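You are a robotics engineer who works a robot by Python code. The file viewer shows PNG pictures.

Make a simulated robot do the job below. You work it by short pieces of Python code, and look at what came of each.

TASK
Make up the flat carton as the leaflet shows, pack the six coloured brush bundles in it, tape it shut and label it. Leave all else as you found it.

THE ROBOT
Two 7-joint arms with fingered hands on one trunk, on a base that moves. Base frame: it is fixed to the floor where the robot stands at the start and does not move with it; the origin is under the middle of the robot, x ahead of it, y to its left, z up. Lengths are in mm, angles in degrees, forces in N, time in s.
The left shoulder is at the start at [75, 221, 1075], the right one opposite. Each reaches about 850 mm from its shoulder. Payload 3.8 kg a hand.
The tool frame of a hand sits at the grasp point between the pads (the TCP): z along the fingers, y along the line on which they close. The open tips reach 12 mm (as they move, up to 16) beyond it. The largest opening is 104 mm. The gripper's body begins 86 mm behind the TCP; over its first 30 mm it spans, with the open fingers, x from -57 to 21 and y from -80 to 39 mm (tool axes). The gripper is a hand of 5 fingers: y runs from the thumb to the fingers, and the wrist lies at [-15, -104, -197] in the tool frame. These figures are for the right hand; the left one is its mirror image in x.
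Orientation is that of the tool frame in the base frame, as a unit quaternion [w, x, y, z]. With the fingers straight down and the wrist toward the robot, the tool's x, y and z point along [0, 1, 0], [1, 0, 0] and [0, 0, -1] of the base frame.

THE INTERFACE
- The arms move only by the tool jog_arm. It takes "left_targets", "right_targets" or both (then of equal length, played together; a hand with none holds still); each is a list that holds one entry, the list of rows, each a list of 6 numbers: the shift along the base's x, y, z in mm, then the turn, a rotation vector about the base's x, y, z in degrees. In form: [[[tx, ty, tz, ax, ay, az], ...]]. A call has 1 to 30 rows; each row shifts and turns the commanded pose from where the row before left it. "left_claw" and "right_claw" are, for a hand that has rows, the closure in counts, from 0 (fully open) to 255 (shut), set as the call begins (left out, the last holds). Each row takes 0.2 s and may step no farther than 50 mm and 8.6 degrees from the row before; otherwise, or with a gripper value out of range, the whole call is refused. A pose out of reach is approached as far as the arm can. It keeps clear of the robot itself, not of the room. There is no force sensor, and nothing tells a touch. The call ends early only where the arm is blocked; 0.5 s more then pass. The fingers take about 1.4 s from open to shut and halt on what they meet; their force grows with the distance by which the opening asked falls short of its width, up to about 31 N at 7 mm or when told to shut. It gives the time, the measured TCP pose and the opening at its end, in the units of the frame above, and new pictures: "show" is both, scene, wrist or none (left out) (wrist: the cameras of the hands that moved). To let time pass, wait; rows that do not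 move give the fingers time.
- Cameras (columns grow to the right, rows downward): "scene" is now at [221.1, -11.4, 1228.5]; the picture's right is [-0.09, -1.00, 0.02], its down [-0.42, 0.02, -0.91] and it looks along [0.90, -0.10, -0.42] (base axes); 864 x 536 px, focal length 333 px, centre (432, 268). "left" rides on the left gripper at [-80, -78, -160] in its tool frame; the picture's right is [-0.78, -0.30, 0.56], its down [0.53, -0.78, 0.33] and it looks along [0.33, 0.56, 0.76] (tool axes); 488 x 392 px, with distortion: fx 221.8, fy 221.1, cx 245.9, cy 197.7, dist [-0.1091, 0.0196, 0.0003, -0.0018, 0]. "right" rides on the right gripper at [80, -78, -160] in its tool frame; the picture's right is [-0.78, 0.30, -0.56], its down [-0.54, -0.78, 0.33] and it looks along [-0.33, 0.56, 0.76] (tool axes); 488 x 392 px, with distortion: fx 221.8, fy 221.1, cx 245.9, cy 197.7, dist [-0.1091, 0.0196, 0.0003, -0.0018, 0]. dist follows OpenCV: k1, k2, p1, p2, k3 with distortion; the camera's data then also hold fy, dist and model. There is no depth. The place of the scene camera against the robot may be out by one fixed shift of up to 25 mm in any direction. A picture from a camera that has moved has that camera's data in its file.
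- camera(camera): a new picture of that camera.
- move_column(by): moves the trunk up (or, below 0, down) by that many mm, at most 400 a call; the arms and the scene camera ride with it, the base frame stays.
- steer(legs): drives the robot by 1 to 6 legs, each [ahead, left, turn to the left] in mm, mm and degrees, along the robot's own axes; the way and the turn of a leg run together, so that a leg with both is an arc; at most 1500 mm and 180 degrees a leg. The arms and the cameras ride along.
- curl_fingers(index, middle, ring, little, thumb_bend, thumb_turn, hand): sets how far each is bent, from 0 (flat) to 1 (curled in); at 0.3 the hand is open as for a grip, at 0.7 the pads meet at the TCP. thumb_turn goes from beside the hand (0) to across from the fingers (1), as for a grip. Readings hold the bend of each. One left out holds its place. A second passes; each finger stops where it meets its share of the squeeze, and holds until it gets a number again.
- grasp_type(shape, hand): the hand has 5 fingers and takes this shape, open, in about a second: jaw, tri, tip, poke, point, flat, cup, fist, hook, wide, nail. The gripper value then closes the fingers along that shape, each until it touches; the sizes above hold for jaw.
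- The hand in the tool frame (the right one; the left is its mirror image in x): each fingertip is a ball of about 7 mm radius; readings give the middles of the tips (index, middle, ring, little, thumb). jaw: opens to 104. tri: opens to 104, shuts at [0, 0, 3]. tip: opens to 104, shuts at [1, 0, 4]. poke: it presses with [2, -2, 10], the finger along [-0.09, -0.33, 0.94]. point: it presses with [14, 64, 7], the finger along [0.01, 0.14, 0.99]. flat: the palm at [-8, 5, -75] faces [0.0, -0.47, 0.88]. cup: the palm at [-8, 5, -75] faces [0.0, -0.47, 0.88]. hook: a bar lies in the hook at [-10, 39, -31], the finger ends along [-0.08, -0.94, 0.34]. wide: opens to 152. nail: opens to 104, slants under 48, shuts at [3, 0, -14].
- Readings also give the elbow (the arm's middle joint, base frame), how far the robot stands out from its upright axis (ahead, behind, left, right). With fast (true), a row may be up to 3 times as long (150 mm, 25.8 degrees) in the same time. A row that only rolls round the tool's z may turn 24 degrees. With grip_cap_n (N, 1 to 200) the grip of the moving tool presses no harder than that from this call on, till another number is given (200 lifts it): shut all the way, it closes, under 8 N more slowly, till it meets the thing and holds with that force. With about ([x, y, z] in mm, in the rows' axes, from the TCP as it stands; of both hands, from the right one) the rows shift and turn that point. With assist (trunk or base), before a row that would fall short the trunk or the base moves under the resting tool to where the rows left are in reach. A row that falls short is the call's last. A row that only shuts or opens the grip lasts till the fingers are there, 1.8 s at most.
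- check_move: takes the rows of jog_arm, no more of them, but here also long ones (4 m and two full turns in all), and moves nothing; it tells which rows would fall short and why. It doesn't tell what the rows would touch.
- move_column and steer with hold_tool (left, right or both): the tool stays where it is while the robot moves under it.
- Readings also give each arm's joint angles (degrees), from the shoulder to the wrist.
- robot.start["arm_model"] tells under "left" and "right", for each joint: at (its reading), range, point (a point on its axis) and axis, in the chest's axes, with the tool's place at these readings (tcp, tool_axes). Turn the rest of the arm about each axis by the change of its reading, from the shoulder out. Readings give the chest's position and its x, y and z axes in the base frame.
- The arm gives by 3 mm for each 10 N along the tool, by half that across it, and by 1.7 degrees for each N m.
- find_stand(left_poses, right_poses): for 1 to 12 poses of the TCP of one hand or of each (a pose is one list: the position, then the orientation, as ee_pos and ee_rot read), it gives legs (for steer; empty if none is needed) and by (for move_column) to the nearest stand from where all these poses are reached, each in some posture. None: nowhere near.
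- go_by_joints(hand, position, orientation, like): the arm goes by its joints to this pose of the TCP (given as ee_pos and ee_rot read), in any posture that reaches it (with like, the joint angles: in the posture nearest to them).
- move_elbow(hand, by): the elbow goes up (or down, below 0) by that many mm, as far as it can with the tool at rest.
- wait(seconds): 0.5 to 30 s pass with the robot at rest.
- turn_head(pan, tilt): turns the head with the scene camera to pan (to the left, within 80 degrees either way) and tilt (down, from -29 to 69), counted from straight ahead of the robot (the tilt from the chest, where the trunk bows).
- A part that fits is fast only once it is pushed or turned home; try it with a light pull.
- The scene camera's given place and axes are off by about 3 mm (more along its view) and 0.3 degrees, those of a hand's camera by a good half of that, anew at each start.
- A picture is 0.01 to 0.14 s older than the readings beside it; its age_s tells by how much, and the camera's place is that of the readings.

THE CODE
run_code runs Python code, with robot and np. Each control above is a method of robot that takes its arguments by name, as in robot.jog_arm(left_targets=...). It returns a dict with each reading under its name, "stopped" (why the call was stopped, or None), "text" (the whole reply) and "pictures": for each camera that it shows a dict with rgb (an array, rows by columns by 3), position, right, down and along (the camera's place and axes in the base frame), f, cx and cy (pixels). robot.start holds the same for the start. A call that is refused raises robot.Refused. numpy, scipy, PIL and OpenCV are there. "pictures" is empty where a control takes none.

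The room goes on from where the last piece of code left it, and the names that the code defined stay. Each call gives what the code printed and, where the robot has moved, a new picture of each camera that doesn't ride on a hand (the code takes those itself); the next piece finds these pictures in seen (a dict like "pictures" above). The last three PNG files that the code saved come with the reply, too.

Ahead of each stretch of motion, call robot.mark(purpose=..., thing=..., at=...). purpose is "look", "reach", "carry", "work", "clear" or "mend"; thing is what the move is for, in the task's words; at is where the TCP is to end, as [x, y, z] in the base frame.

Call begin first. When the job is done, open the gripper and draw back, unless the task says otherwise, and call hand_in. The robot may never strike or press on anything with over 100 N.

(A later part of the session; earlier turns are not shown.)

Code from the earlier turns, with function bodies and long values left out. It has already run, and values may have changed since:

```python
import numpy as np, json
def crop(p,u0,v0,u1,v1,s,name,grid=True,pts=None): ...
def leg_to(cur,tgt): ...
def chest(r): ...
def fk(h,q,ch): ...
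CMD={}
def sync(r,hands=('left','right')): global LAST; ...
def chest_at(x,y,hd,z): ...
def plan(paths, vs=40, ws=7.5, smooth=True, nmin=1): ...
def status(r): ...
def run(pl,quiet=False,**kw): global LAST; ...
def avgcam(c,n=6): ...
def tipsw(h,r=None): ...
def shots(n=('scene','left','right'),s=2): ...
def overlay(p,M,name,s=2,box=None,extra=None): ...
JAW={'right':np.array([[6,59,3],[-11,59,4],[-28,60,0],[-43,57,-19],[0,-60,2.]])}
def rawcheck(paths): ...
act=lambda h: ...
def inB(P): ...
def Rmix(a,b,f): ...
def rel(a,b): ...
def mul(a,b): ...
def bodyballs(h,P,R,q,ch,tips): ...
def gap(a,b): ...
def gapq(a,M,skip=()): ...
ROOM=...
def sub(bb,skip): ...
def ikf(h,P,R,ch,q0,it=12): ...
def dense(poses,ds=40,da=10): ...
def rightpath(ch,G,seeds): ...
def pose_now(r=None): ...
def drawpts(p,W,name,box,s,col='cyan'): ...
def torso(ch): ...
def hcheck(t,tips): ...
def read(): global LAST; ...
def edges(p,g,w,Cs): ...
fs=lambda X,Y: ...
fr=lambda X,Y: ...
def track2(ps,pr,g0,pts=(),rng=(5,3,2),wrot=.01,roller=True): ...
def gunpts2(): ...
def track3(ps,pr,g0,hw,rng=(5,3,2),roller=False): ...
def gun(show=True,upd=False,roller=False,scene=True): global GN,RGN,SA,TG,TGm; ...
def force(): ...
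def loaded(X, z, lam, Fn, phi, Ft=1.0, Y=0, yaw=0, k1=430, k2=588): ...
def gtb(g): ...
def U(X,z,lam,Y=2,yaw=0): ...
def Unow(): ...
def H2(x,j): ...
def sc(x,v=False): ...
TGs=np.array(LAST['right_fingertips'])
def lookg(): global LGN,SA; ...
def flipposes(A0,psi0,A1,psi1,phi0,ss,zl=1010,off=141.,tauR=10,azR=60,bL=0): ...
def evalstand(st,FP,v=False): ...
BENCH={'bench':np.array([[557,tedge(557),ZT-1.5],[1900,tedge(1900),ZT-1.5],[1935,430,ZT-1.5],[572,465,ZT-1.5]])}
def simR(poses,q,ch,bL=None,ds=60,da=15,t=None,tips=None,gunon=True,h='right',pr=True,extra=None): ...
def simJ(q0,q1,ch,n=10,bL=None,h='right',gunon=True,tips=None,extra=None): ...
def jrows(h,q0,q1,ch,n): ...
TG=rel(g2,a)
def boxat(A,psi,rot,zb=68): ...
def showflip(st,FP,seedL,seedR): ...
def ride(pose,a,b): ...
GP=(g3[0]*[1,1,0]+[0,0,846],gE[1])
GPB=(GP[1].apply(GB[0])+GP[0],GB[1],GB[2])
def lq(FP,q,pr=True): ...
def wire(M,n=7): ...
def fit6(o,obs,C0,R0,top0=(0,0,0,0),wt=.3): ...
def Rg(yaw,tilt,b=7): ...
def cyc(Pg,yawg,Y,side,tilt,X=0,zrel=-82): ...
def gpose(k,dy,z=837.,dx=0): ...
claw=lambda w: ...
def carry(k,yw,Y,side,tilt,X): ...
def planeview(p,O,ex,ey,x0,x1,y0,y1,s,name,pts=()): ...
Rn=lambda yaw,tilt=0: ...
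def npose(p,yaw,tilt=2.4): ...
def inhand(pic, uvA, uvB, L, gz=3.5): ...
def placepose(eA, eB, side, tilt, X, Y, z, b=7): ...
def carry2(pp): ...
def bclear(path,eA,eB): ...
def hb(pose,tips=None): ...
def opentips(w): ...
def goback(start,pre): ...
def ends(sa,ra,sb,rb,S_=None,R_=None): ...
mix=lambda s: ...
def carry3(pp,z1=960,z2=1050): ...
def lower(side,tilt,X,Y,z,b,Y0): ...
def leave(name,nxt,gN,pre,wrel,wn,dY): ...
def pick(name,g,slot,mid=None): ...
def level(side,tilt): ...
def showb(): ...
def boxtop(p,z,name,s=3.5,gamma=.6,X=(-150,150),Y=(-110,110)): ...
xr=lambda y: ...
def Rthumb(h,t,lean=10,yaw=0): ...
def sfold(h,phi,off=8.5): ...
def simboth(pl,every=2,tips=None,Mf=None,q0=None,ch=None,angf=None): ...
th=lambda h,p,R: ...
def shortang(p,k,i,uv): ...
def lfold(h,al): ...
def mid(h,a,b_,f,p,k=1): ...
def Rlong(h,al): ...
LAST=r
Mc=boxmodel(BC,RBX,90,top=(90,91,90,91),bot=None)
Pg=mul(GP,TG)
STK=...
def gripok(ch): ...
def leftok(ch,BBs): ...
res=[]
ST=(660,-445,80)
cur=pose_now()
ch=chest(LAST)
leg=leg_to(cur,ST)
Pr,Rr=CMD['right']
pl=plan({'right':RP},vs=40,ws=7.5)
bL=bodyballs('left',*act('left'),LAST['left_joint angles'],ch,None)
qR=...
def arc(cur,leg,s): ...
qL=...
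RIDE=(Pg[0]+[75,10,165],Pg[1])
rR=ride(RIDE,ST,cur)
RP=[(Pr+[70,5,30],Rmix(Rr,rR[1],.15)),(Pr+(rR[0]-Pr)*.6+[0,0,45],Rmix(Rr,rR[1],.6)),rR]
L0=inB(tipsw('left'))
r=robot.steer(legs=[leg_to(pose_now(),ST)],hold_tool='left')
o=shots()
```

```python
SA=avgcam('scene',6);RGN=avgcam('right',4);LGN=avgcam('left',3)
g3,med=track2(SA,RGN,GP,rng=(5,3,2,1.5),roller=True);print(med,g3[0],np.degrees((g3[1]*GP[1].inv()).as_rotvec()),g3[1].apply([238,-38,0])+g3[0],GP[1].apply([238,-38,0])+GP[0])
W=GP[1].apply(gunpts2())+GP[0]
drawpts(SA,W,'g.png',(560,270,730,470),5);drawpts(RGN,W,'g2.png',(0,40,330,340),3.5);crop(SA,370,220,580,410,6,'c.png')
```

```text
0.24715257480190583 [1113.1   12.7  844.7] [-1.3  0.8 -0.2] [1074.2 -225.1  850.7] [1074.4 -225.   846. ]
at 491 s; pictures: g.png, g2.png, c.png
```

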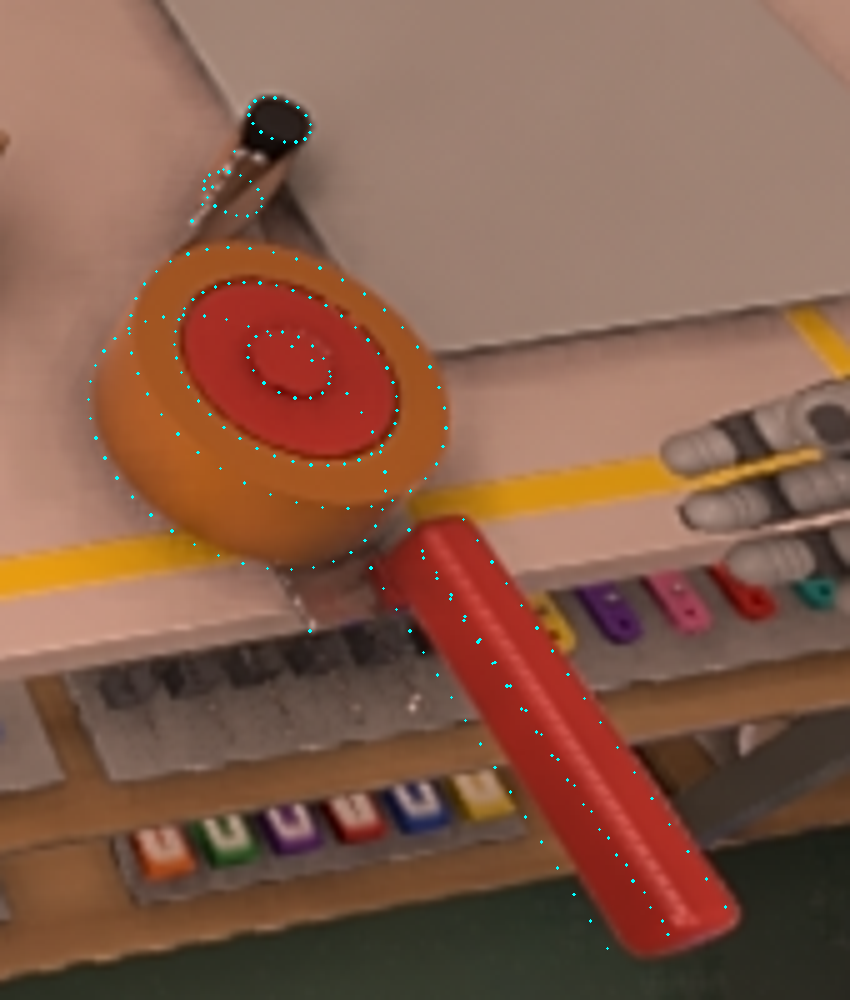

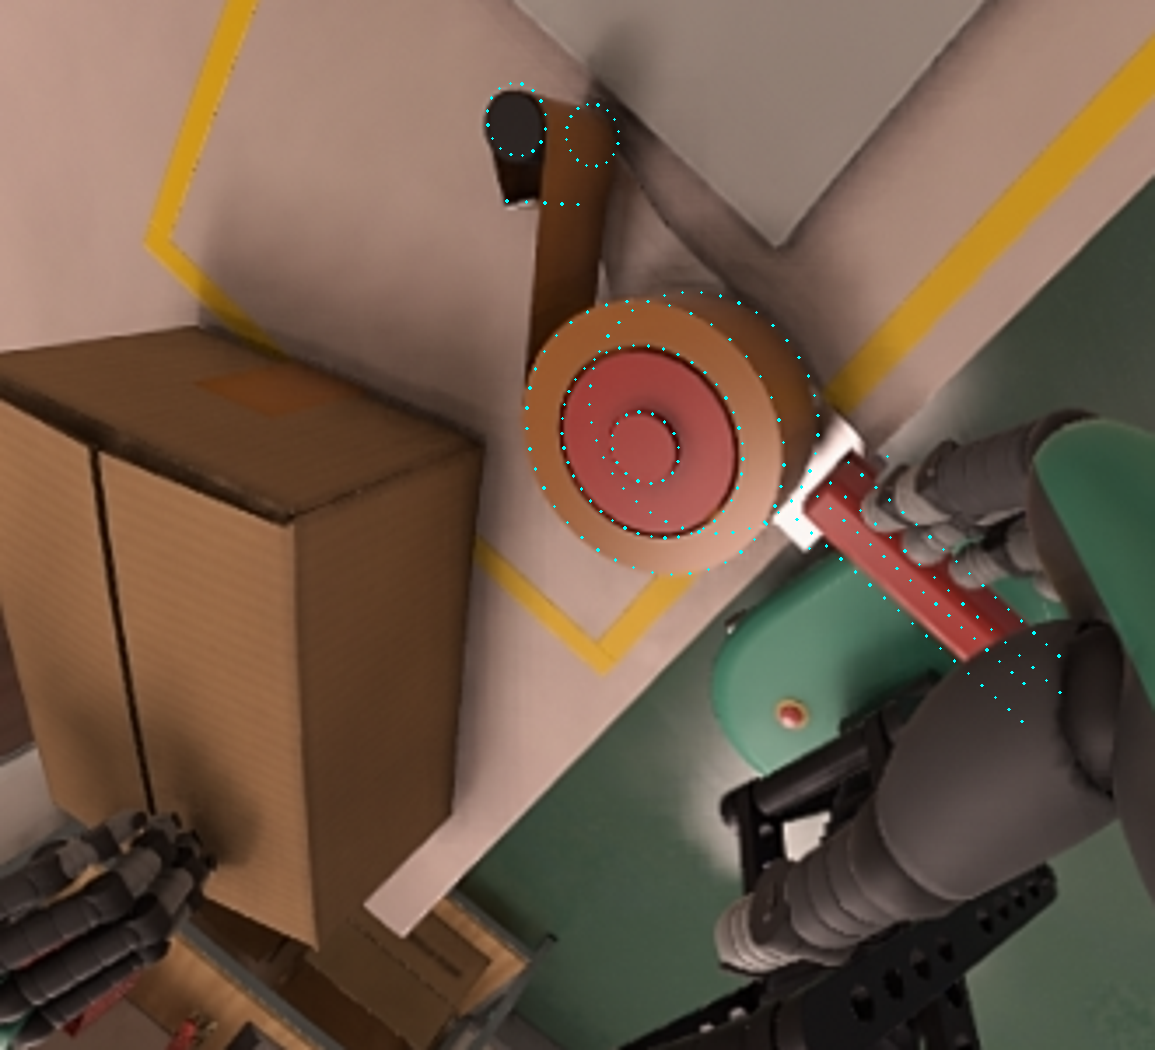

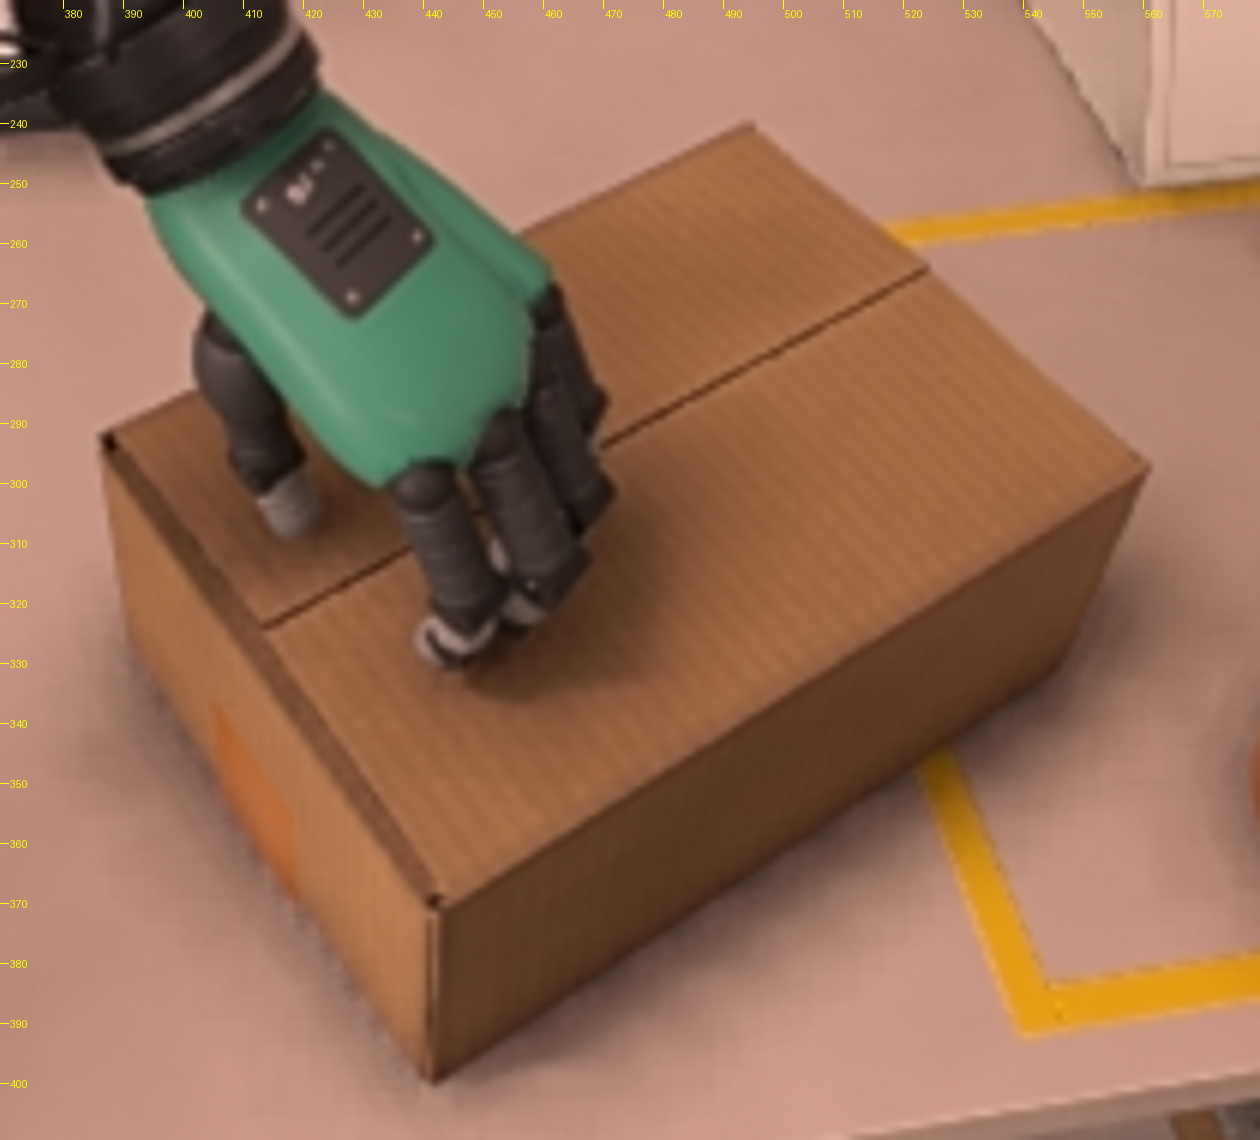

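```python
GQ=(GP[0]+[0,0,2.5],GP[1]);TGset=TG;Pg=mul(GQ,TGset)
def hc(pose,tips): return hcheck(rel(GQ,pose),tips)
OP=np.array(LAST['right_fingertips']);print(OP)
path=[(Pg[0]+[72,0,90],Pg[1]),(Pg[0]+[52,-2,32],Pg[1]),(Pg[0]+[20,-1,8],Pg[1]),Pg]
q=np.array(LAST['right_joint angles']);ch=chest(LAST)
for p_ in dense([CMD['right']]+path,22,20):
    q,e=ikf('right',*p_,ch,q,30);bb=bodyballs('right',*p_,q,ch,OP);print((p_[0]-Pg[0]).round(),q.round(),hc(p_,OP),gap(bb,sub(GPB,['handle'])),gapq(bb,BENCH))
print(rawcheck({'right':path}))
print('tips in gun (open)',(TGset[1].apply(OP)+TGset[0]).round(),'fist',(TGset[1].apply(TGs)+TGset[0]).round())
```

```text
[[  6.2  58.9   2.8]
 [-11.2  58.1   3.8]
 [-26.9  59.4   1. ]
 [-42.8  58.  -18.6]
 [ -0.2 -60.1   2. ]]
[ 76.  12. 162.] [  74.   99.  -99.  104.  -61.   56. -116.] {} (71, 'f0', 'roll') (100, 'f1', 'bench')
[ 75.   9. 144.] [  73.   98. -101.  103.  -60.   53. -118.] {} (59, 'f0', 'roll') (84, 'f1', 'bench')
[ 74.   6. 126.] [  72.   97. -103.  102.  -59.   51. -120.] {} (51, 'f0', 'roll') (67, 'f0', 'bench')
[ 73.   3. 108.] [  70.   95. -105.  100.  -58.   48. -122.] {'f0': 19, 'f1': 18, 'f2': 21} (46, 'f0', 'plate') (50, 'f0', 'bench')
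[72.  0. 90.] [  69.   93. -107.   99.  -57.   46. -124.] {'f0': 17, 'f1': 16, 'f2': 20} (32, 'f0', 'plate') (35, 'f0', 'bench')
[65. -1. 71.] [  68.   91. -109.   97.  -55.   42. -126.] {'f0': 11, 'f1': 10, 'f2': 15} (16, 'f0', 'plate') (20, 'f0', 'bench')
[59. -1. 51.] [  66.   89. -110.   96.  -54.   39. -128.] {'f0': 15, 'f1': 18, 'f2': 24} (10, 'f0', 'plate') (14, 'f0', 'bench')
[52. -2. 32.] [  65.   86. -112.   94.  -51.   36. -130.] {} (20, 'f0', 'plate') (16, 'f0', 'bench')
[36. -2. 20.] [  64.   84. -113.   95.  -52.   33. -128.] {'f0': 21, 'f1': 22, 'f2': 22, 'f3': 19} (18, 'f0', 'plate') (16, 'f0', 'bench')
[20. -1.  8.] [  63.   82. -113.   96.  -53.   30. -127.] {'f0': 5, 'f1': 6, 'f2': 7, 'f3': 8, 'th': 22, 'palm': 9} (14, 'f0', 'plate') (18, 'f0', 'bench')
[0. 0. 0.] [  62.   80. -115.   97.  -56.   27. -123.] {'f0': -9, 'f1': 1, 'f2': 2, 'f3': -3, 'th': 13, 'palm': -11} (15, 'f0', 'plate') (18, 'f0', 'bench')
every row is in reach

tips in gun (open) [[ 196.  -72.  -85.]
 [ 213.  -73.  -90.]
 [ 228.  -70.  -94.]
 [ 246.  -52.  -88.]
 [ 232. -126.   15.]] fist [[ 220.  -50.   -3.]
 [ 234.  -51.   -5.]
 [ 248.  -49.   -2.]
 [ 254.  -59.   -2.]
 [ 246. -125.   20.]]
at 493 s; pictures: scene
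```

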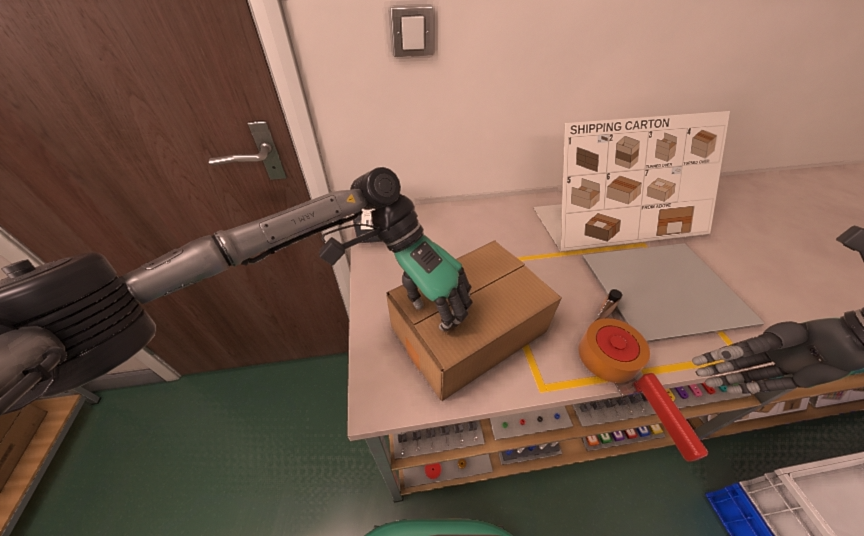

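```python
bias=np.array([-1.,1.5,1.])
path=[(Pg[0]+[79,-1,90]-bias,Pg[1]),(Pg[0]+[60,-3,32]-bias,Pg[1]),(Pg[0]+[24,-1,8]-bias,Pg[1]),(Pg[0]+[4,0,1]-bias,Pg[1])]
robot.mark(purpose='reach',thing='tape gun',at=Pg[0].round().tolist())
r=run(plan({'right':path},vs=[32,26,18,7]))
SA=avgcam('scene',4);RGN=avgcam('right',3)
g3,med=track2(SA,RGN,GP,rng=(4,3,2,1.5),roller=True);print(med,g3[0],np.degrees((g3[1]*GP[1].inv()).as_rotvec()));t=rel(g3,act('right'));print(t[0],TGset[0],np.degrees((t[1]*TGset[1].inv()).as_rotvec()))
W=g3[1].apply(gunpts2())+g3[0]
drawpts(SA,W,'g.png',(560,270,780,490),4.5);drawpts(RGN,W,'g2.png',(0,0,400,320),2.8)
```

```text
t 496.2 stopped: None
  left [720.1 -22.6 950.8] err [1.9 2.8 3.3] [ 0.1 -0.2  0.1] w 43.8 bend [0.53, 0.53, 0.53, 0.53, 0.53, 1.0] q [ 63  27 -74  80 -79  79  94] elb [ 384. -129. 1175.]
  right [1019.9 -204.   814.8] err [-0.8  1.5  1.7] [ 0.1  0.1 -0.1] w 96.4 bend [0.3, 0.3, 0.3, 0.3, 0.34, 0.97] q [  60   81 -111   97  -56   28 -124] elb [1172. -466. 1248.]
0.2677621915947689 [1112.7   12.8  845.6] [-0.9  0.5 -0. ]
[216.3 -92.4 -35.2] [217.  -96.8 -35.4] [ 0.4  1.  -0.1]
at 497 s; pictures: scene, g.png, g2.png
```

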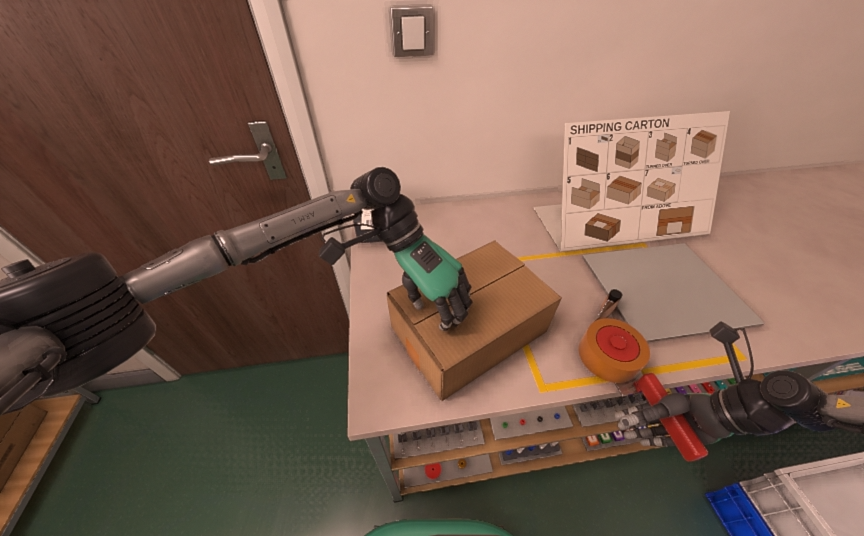

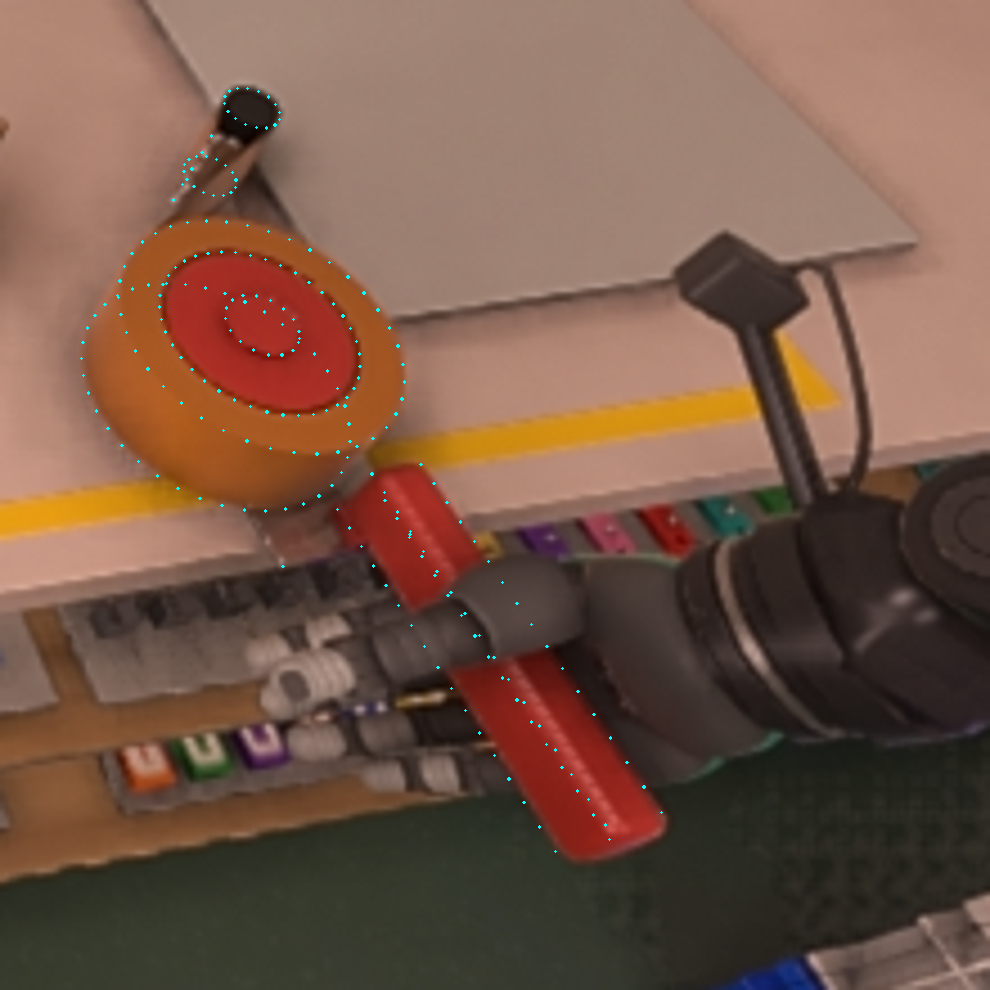

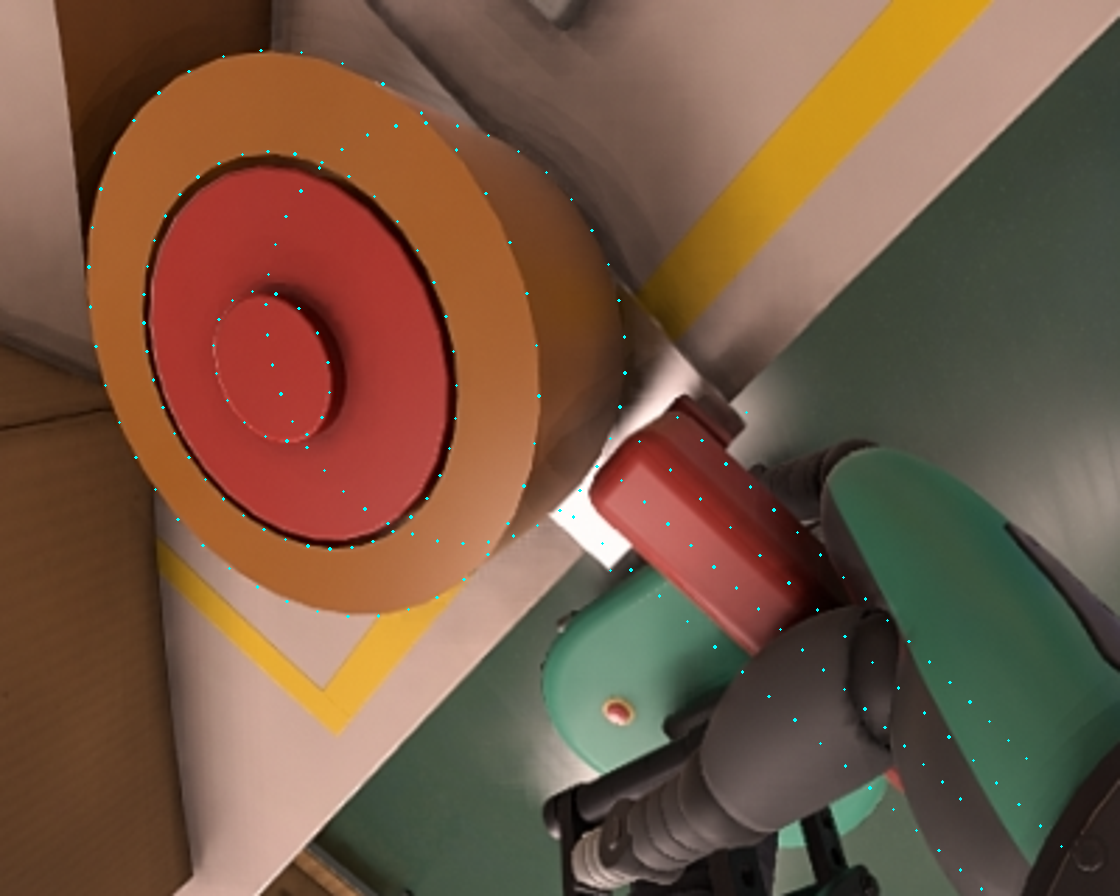

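```python
P,R=CMD['right']
r=run(plan({'right':[(P+[-4,0,0],R)]},vs=5),quiet=True)
r=robot.curl_fingers(thumb_bend=.1,hand='right');print(r['right_bend'])
r=robot.curl_fingers(index=1,middle=1,ring=1,little=1,hand='right');print(r['right_bend'])
r=robot.wait(seconds=1.5);LAST=r;status(r);print(r['right_fingertips'],TGs)
SA=avgcam('scene',4);RGN=avgcam('right',3)
g3,med=track2(SA,RGN,GP,rng=(5,3,2,1.5),roller=True);print(med,g3[0],np.degrees((g3[1]*GP[1].inv()).as_rotvec()));t=rel(g3,act('right'));print(t[0],TGset[0],np.degrees((t[1]*TGset[1].inv()).as_rotvec()))
W=g3[1].apply(gunpts2())+g3[0]
drawpts(SA,W,'g.png',(560,270,780,490),4.5);drawpts(RGN,W,'g2.png',(0,0,400,320),2.8)
```

```text
[0.3, 0.3, 0.3, 0.3, 0.0, 0.98]
[0.73, 0.75, 0.73, 0.72, 0.06, 1.0]
t 504.7 stopped: None
  left [719.8 -22.7 950.8] err [1.6 2.7 3.3] [ 0.2 -0.2 -0.1] w 43.8 bend [0.53, 0.53, 0.53, 0.53, 0.53, 1.0] q [ 63  27 -74  80 -79  79  94] elb [ 384. -129. 1175.]
  right [1016.5 -205.1  814.2] err [-0.2  0.4  1.1] [-0.1  0.1  0.1] w 43.4 bend [0.81, 0.92, 0.88, 0.83, 0.0, 1.0] q [  60   81 -111   98  -57   28 -123] elb [1172. -466. 1249.]
[[5.1, -16.0, -15.0], [-8.8, -19.0, -41.4], [-21.9, -23.4, -35.9], [-32.7, -17.6, -30.5], [-7.5, -71.9, -5.9]] [[  4.6  -6.6 -56.5]
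 [ -9.7  -9.  -56. ]
 [-22.6 -13.9 -60.1]
 [-27.8 -20.1 -52.1]
 [-12.2 -67.5  -3.3]]
0.2832860418569472 [1112.8   12.2  845.7] [-0.7  0.7 -0.1]
[217.2 -95.4 -35.3] [217.  -96.8 -35.4] [0.6 0.5 0.3]
at 505 s; pictures: scene, g.png, g2.png
```

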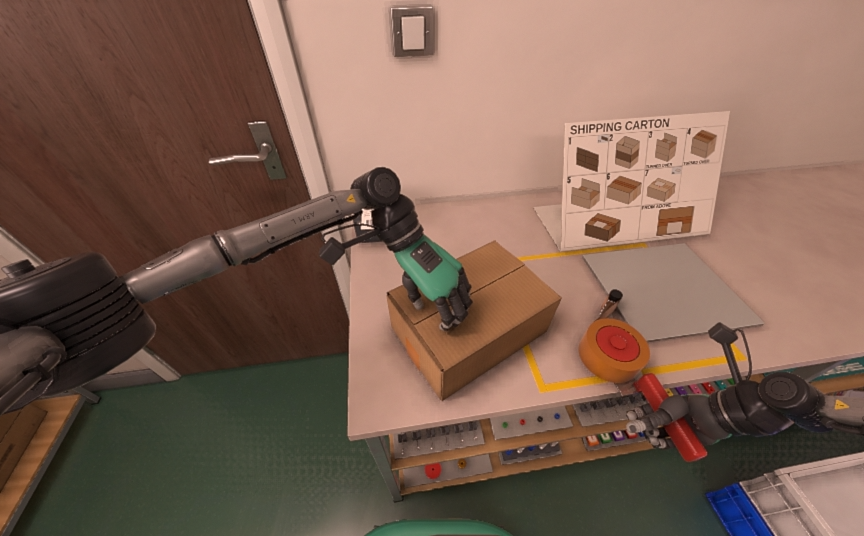

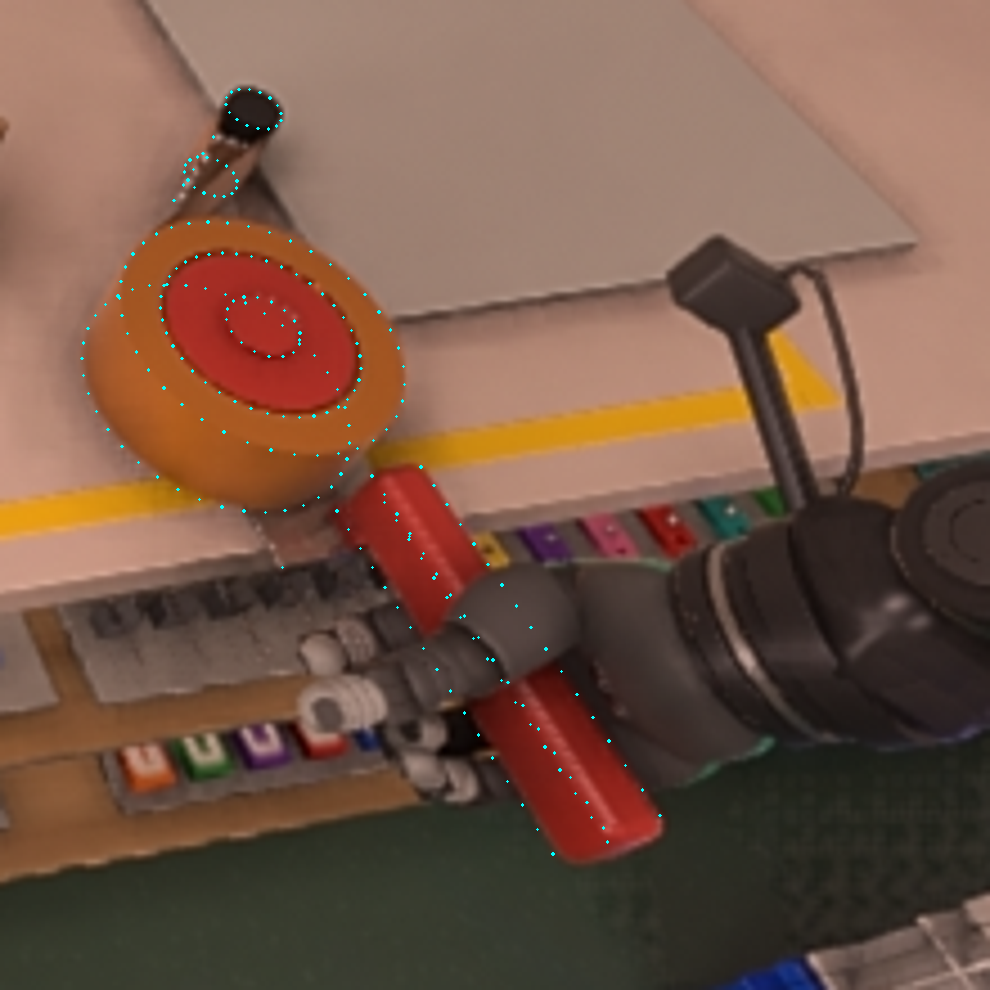

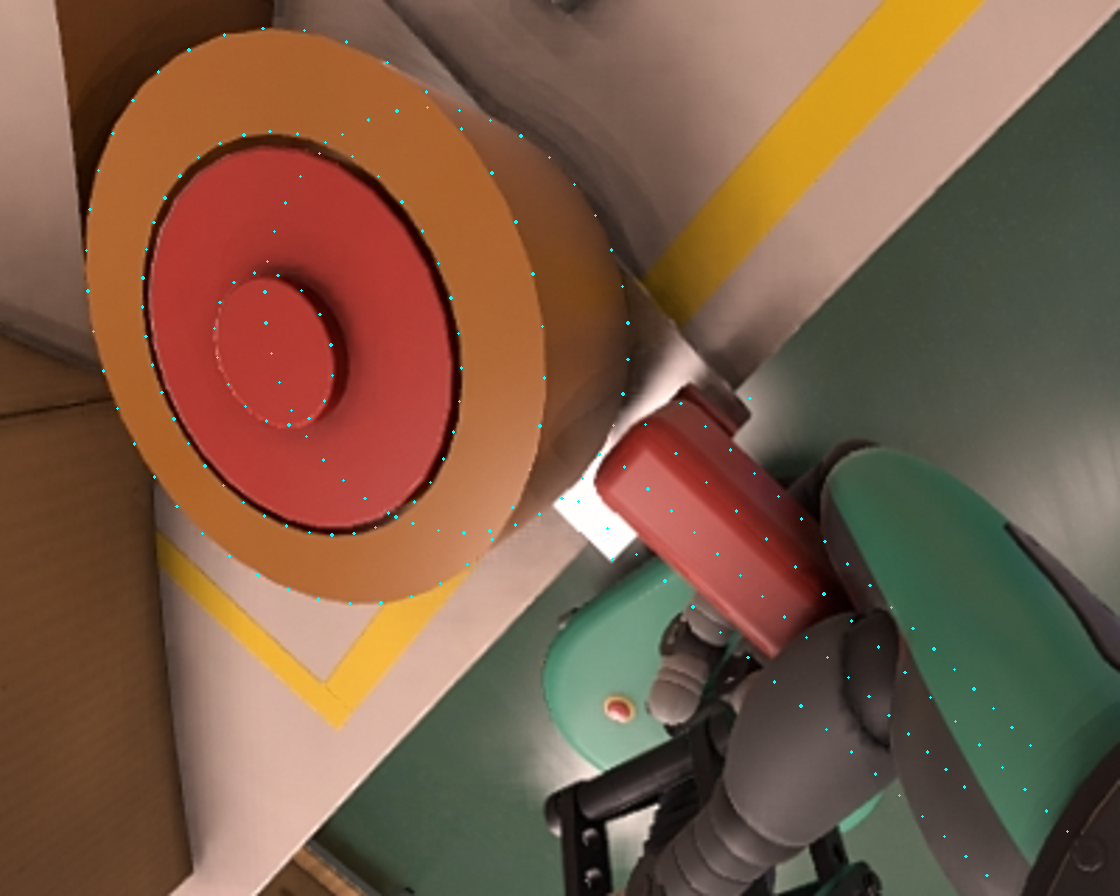

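```python
r=robot.curl_fingers(index=1,middle=1,ring=1,little=1,hand='right');print(r['right_bend'],r['right_fingertips'])
r=robot.wait(seconds=1.2);LAST=r;status(r);print(r['right_fingertips'])
SA=avgcam('scene',3);RGN=avgcam('right',3)
g3,med=track2(SA,RGN,g3,rng=(5,3,2,1.5),roller=True);print(med,g3[0],np.degrees((g3[1]*GP[1].inv()).as_rotvec()));t=rel(g3,act('right'));print(t[0],TGset[0],np.degrees((t[1]*TGset[1].inv()).as_rotvec()))
W=g3[1].apply(gunpts2())+g3[0]
drawpts(SA,W,'g.png',(560,270,780,490),4.5);drawpts(RGN,W,'g2.png',(0,0,400,320),2.8)
```

```text
[0.82, 0.97, 0.93, 0.87, 0.0, 1.0] [[4.0, -12.9, -17.6], [-8.9, -12.5, -53.5], [-23.2, -20.2, -49.3], [-32.9, -20.3, -41.1], [-7.5, -71.9, -5.9]]
t 506.8 stopped: None
  left [719.9 -22.6 950.8] err [1.7 2.8 3.3] [ 0.2 -0.3  0.1] w 43.6 bend [0.53, 0.53, 0.53, 0.53, 0.53, 1.0] q [ 63  27 -74  80 -79  79  94] elb [ 384. -129. 1175.]
  right [1016.  -205.2  814.9] err [-0.7  0.3  1.8] [0.1 0.  0.1] w 50.0 bend [0.82, 0.99, 0.97, 0.94, 0.0, 1.0] q [  60   81 -111   98  -57   28 -123] elb [1167. -465. 1247.]
[[4.4, -10.8, -21.5], [-9.5, -9.1, -54.8], [-24.0, -14.5, -57.5], [-34.1, -18.0, -56.2], [-7.6, -73.1, -6.2]]
0.257827327150365 [1110.6   13.9  846.8] [-0.7  0.9  0.6]
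[217.7 -96.3 -35.9] [217.  -96.8 -35.4] [ 0.9  0.8 -0.5]
at 507 s; pictures: scene, g.png, g2.png
```

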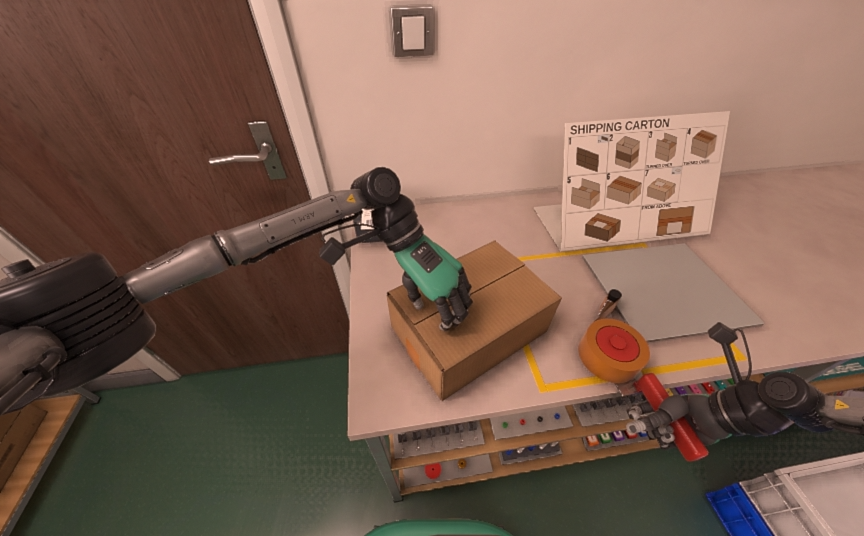

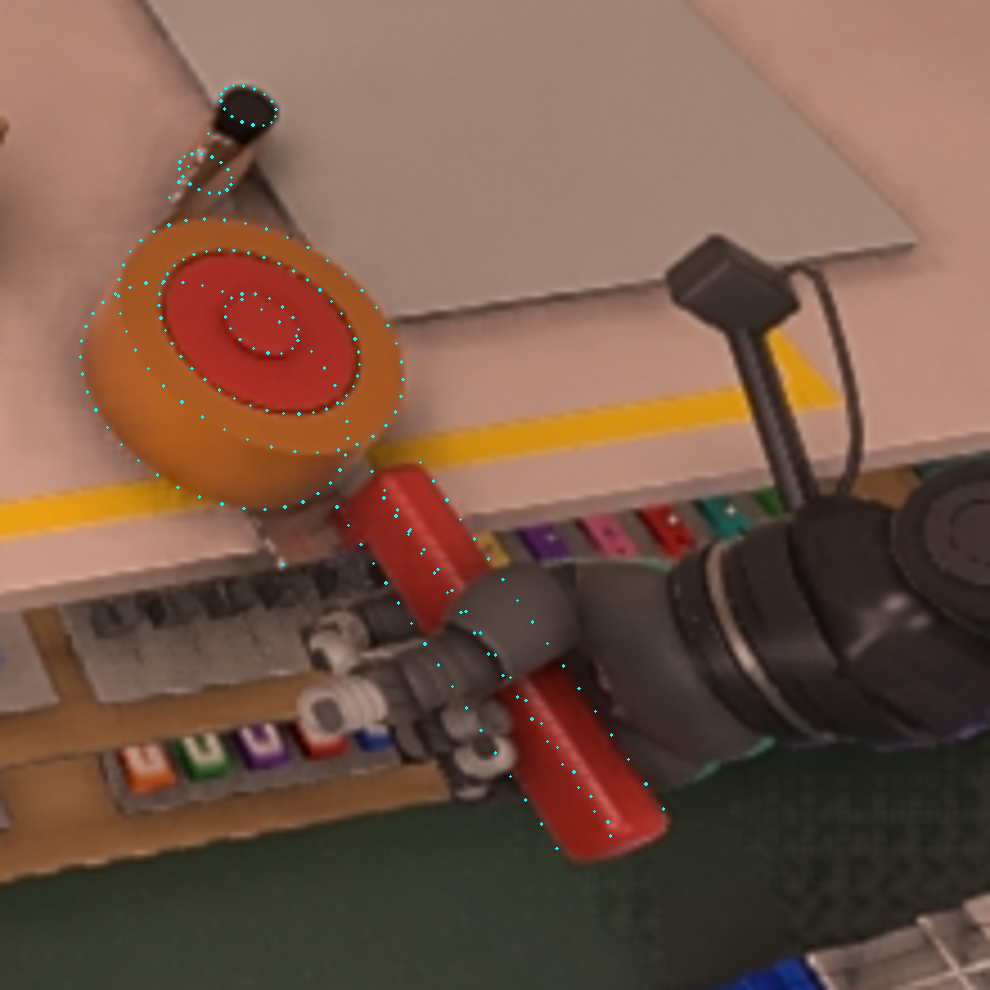

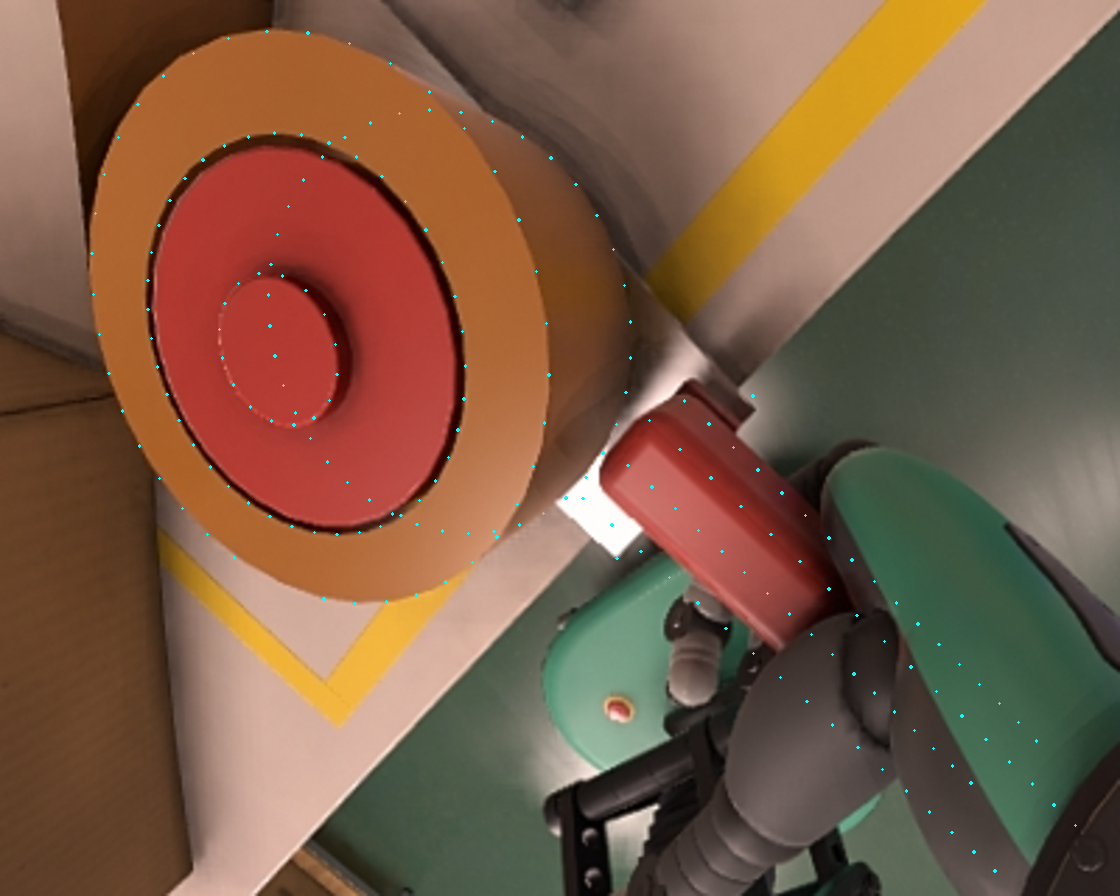

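```python
for i in range(4):
    r=robot.wait(seconds=1.5);LAST=r;print(r['right_bend'],r['right_fingertips'][0],r['right_fingertips'][3])
    if r['right_fingertips'][0][2]<-48: break
```

```text
[0.82, 0.99, 0.98, 0.96, 0.0, 1.0] [4.4, -10.8, -21.5] [-35.8, -14.3, -59.6]
[0.82, 0.99, 0.98, 0.96, 0.0, 1.0] [4.4, -10.8, -21.5] [-35.8, -14.3, -59.6]
[0.82, 0.99, 0.98, 0.96, 0.0, 1.0] [4.4, -10.8, -21.5] [-35.8, -14.3, -59.6]
[0.82, 0.99, 0.98, 0.96, 0.0, 1.0] [4.4, -10.8, -21.5] [-35.8, -14.3, -59.6]
at 513 s; pictures: scene
```

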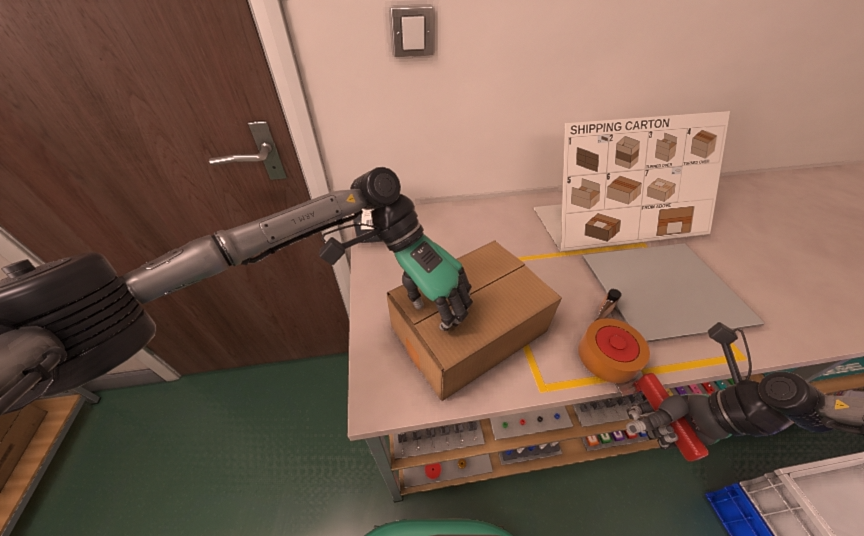

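```python
r=robot.curl_fingers(index=1,hand='right');print(r['right_bend'],r['right_fingertips'])
r=robot.wait(seconds=1.5);LAST=r;status(r);print(r['right_fingertips'])
SA=avgcam('scene',3);RGN=avgcam('right',3)
g3,med=track2(SA,RGN,g3,rng=(5,3,2,1.5),roller=True);print(med,g3[0],np.degrees((g3[1]*GP[1].inv()).as_rotvec()));t=rel(g3,act('right'));print(t[0],TGset[0],np.degrees((t[1]*TGset[1].inv()).as_rotvec()))
crop(SA,600,360,740,480,8,'g.png');crop(RGN,150,100,350,300,5,'g2.png')
```

```text
[0.85, 0.99, 0.98, 0.96, 0.0, 1.0] [[3.9, -14.5, -26.9], [-9.5, -8.2, -56.3], [-24.3, -13.1, -58.7], [-35.8, -14.3, -59.6], [-9.3, -72.0, -6.1]]
t 515.3 stopped: None
  left [719.7 -22.4 951. ] err [1.5 3.  3.5] [ 0.2 -0.3  0.1] w 44.1 bend [0.53, 0.54, 0.53, 0.53, 0.52, 1.0] q [ 63  27 -74  80 -79  79  94] elb [ 384. -129. 1175.]
  right [1015.6 -205.3  815. ] err [-1.1  0.2  1.9] [-0.1  0.1  0.3] w 47.9 bend [0.85, 0.99, 0.98, 0.96, 0.0, 1.0] q [  60   81 -111   98  -56   28 -123] elb [1167. -465. 1247.]
[[3.9, -13.9, -26.6], [-9.5, -8.2, -56.3], [-24.3, -13.1, -58.7], [-35.8, -14.3, -59.6], [-9.2, -72.9, -6.2]]
0.2635423363278756 [1110.4   13.8  847.4] [-0.   0.1  1. ]
[217.4 -98.7 -32.6] [217.  -96.8 -35.4] [ 0.  -0.1 -0.7]
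at 515 s; pictures: scene, g.png, g2.png
```

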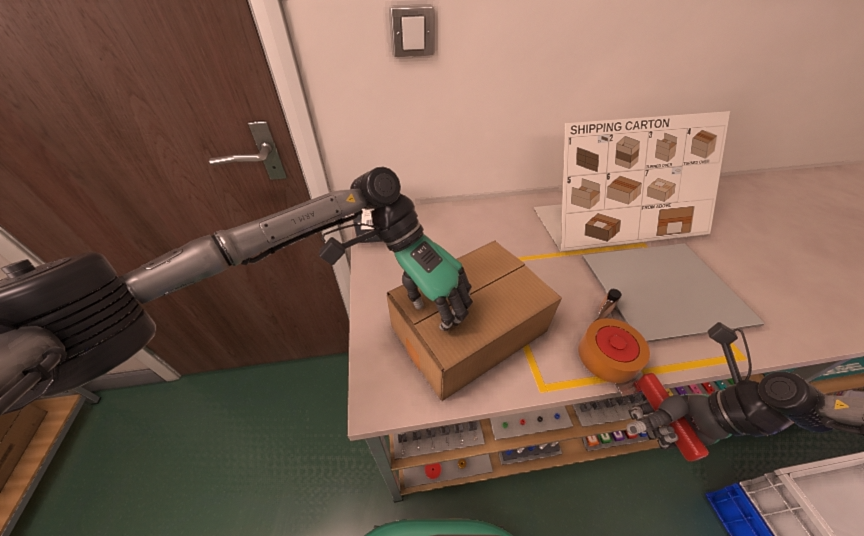

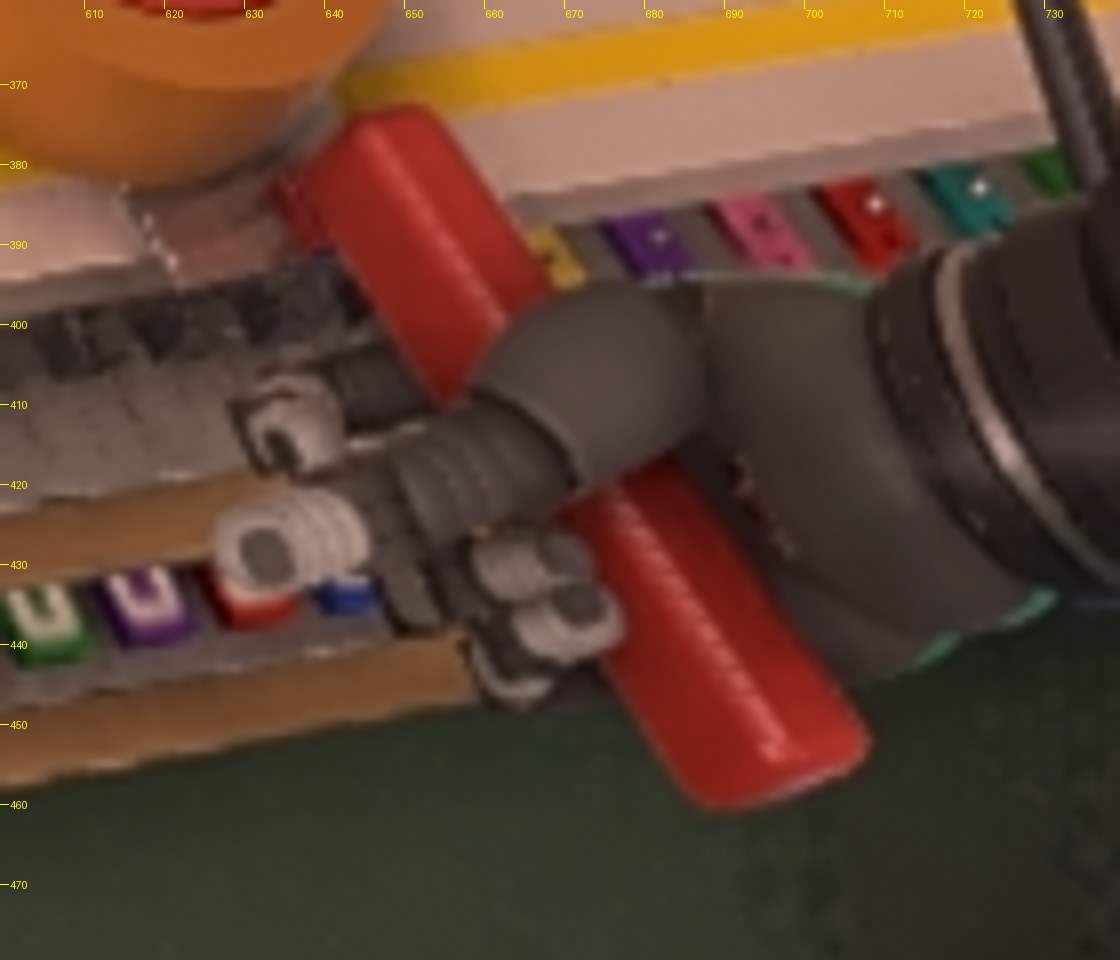

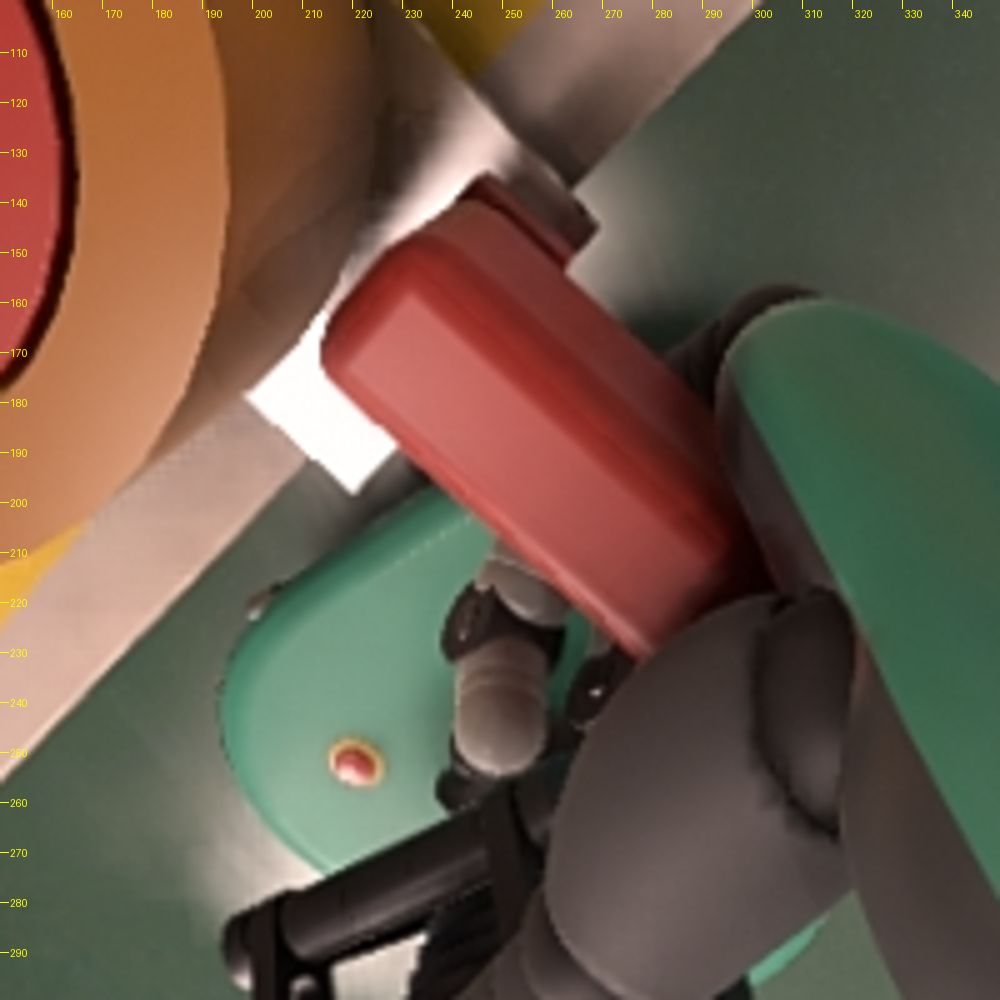

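```python
for i in range(4):
    r=robot.curl_fingers(index=1,hand='right');print(r['right_bend'],r['right_fingertips'][0])
    if r['right_fingertips'][0][2]<-50: break
r=robot.curl_fingers(thumb_bend=.5,hand='right');LAST=r;status(r);print(r['right_fingertips'])
SA=avgcam('scene',3);RGN=avgcam('right',3)
g3,med=track2(SA,RGN,g3,rng=(5,3,2,1.5),roller=True);print(med,g3[0],np.degrees((g3[1]*GP[1].inv()).as_rotvec()));t=rel(g3,act('right'));print(t[0],TGset[0],np.degrees((t[1]*TGset[1].inv()).as_rotvec()))
crop(SA,600,360,740,480,8,'g.png');crop(RGN,150,100,350,300,5,'g2.png')
```

```text
[0.87, 0.99, 0.98, 0.96, 0.01, 1.0] [3.6, -15.7, -31.3]
[0.89, 0.99, 0.98, 0.96, 0.01, 1.0] [3.9, -16.4, -34.5]
[0.9, 0.99, 0.98, 0.96, 0.03, 1.0] [3.8, -16.1, -39.3]
[0.92, 0.99, 0.98, 0.96, 0.03, 1.0] [4.6, -15.6, -41.9]
t 520.2 stopped: None
  left [719.6 -22.7 950.4] err [1.4 2.7 2.9] [ 0.2 -0.3  0.1] w 40.6 bend [0.55, 0.53, 0.53, 0.53, 0.55, 1.0] q [ 63  27 -74  80 -79  79  94] elb [ 384. -130. 1173.]
  right [1015.9 -205.4  814.8] err [-0.8  0.1  1.7] [-0.1  0.2  0.1] w 52.4 bend [0.91, 0.99, 0.98, 0.96, 0.24, 1.0] q [  60   81 -111   98  -56   28 -123] elb [1171. -465. 1246.]
[[4.6, -15.6, -41.9], [-9.6, -7.8, -56.0], [-23.8, -12.6, -59.2], [-34.6, -14.5, -60.9], [-15.3, -67.2, -3.8]]
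0.2523129464014493 [1110.3   13.7  848.1] [ 0.2 -0.   1.2]
[217.3 -98.8 -32.7] [217.  -96.8 -35.4] [-0.2 -0.2 -1. ]
at 520 s; pictures: scene, g.png, g2.png
```

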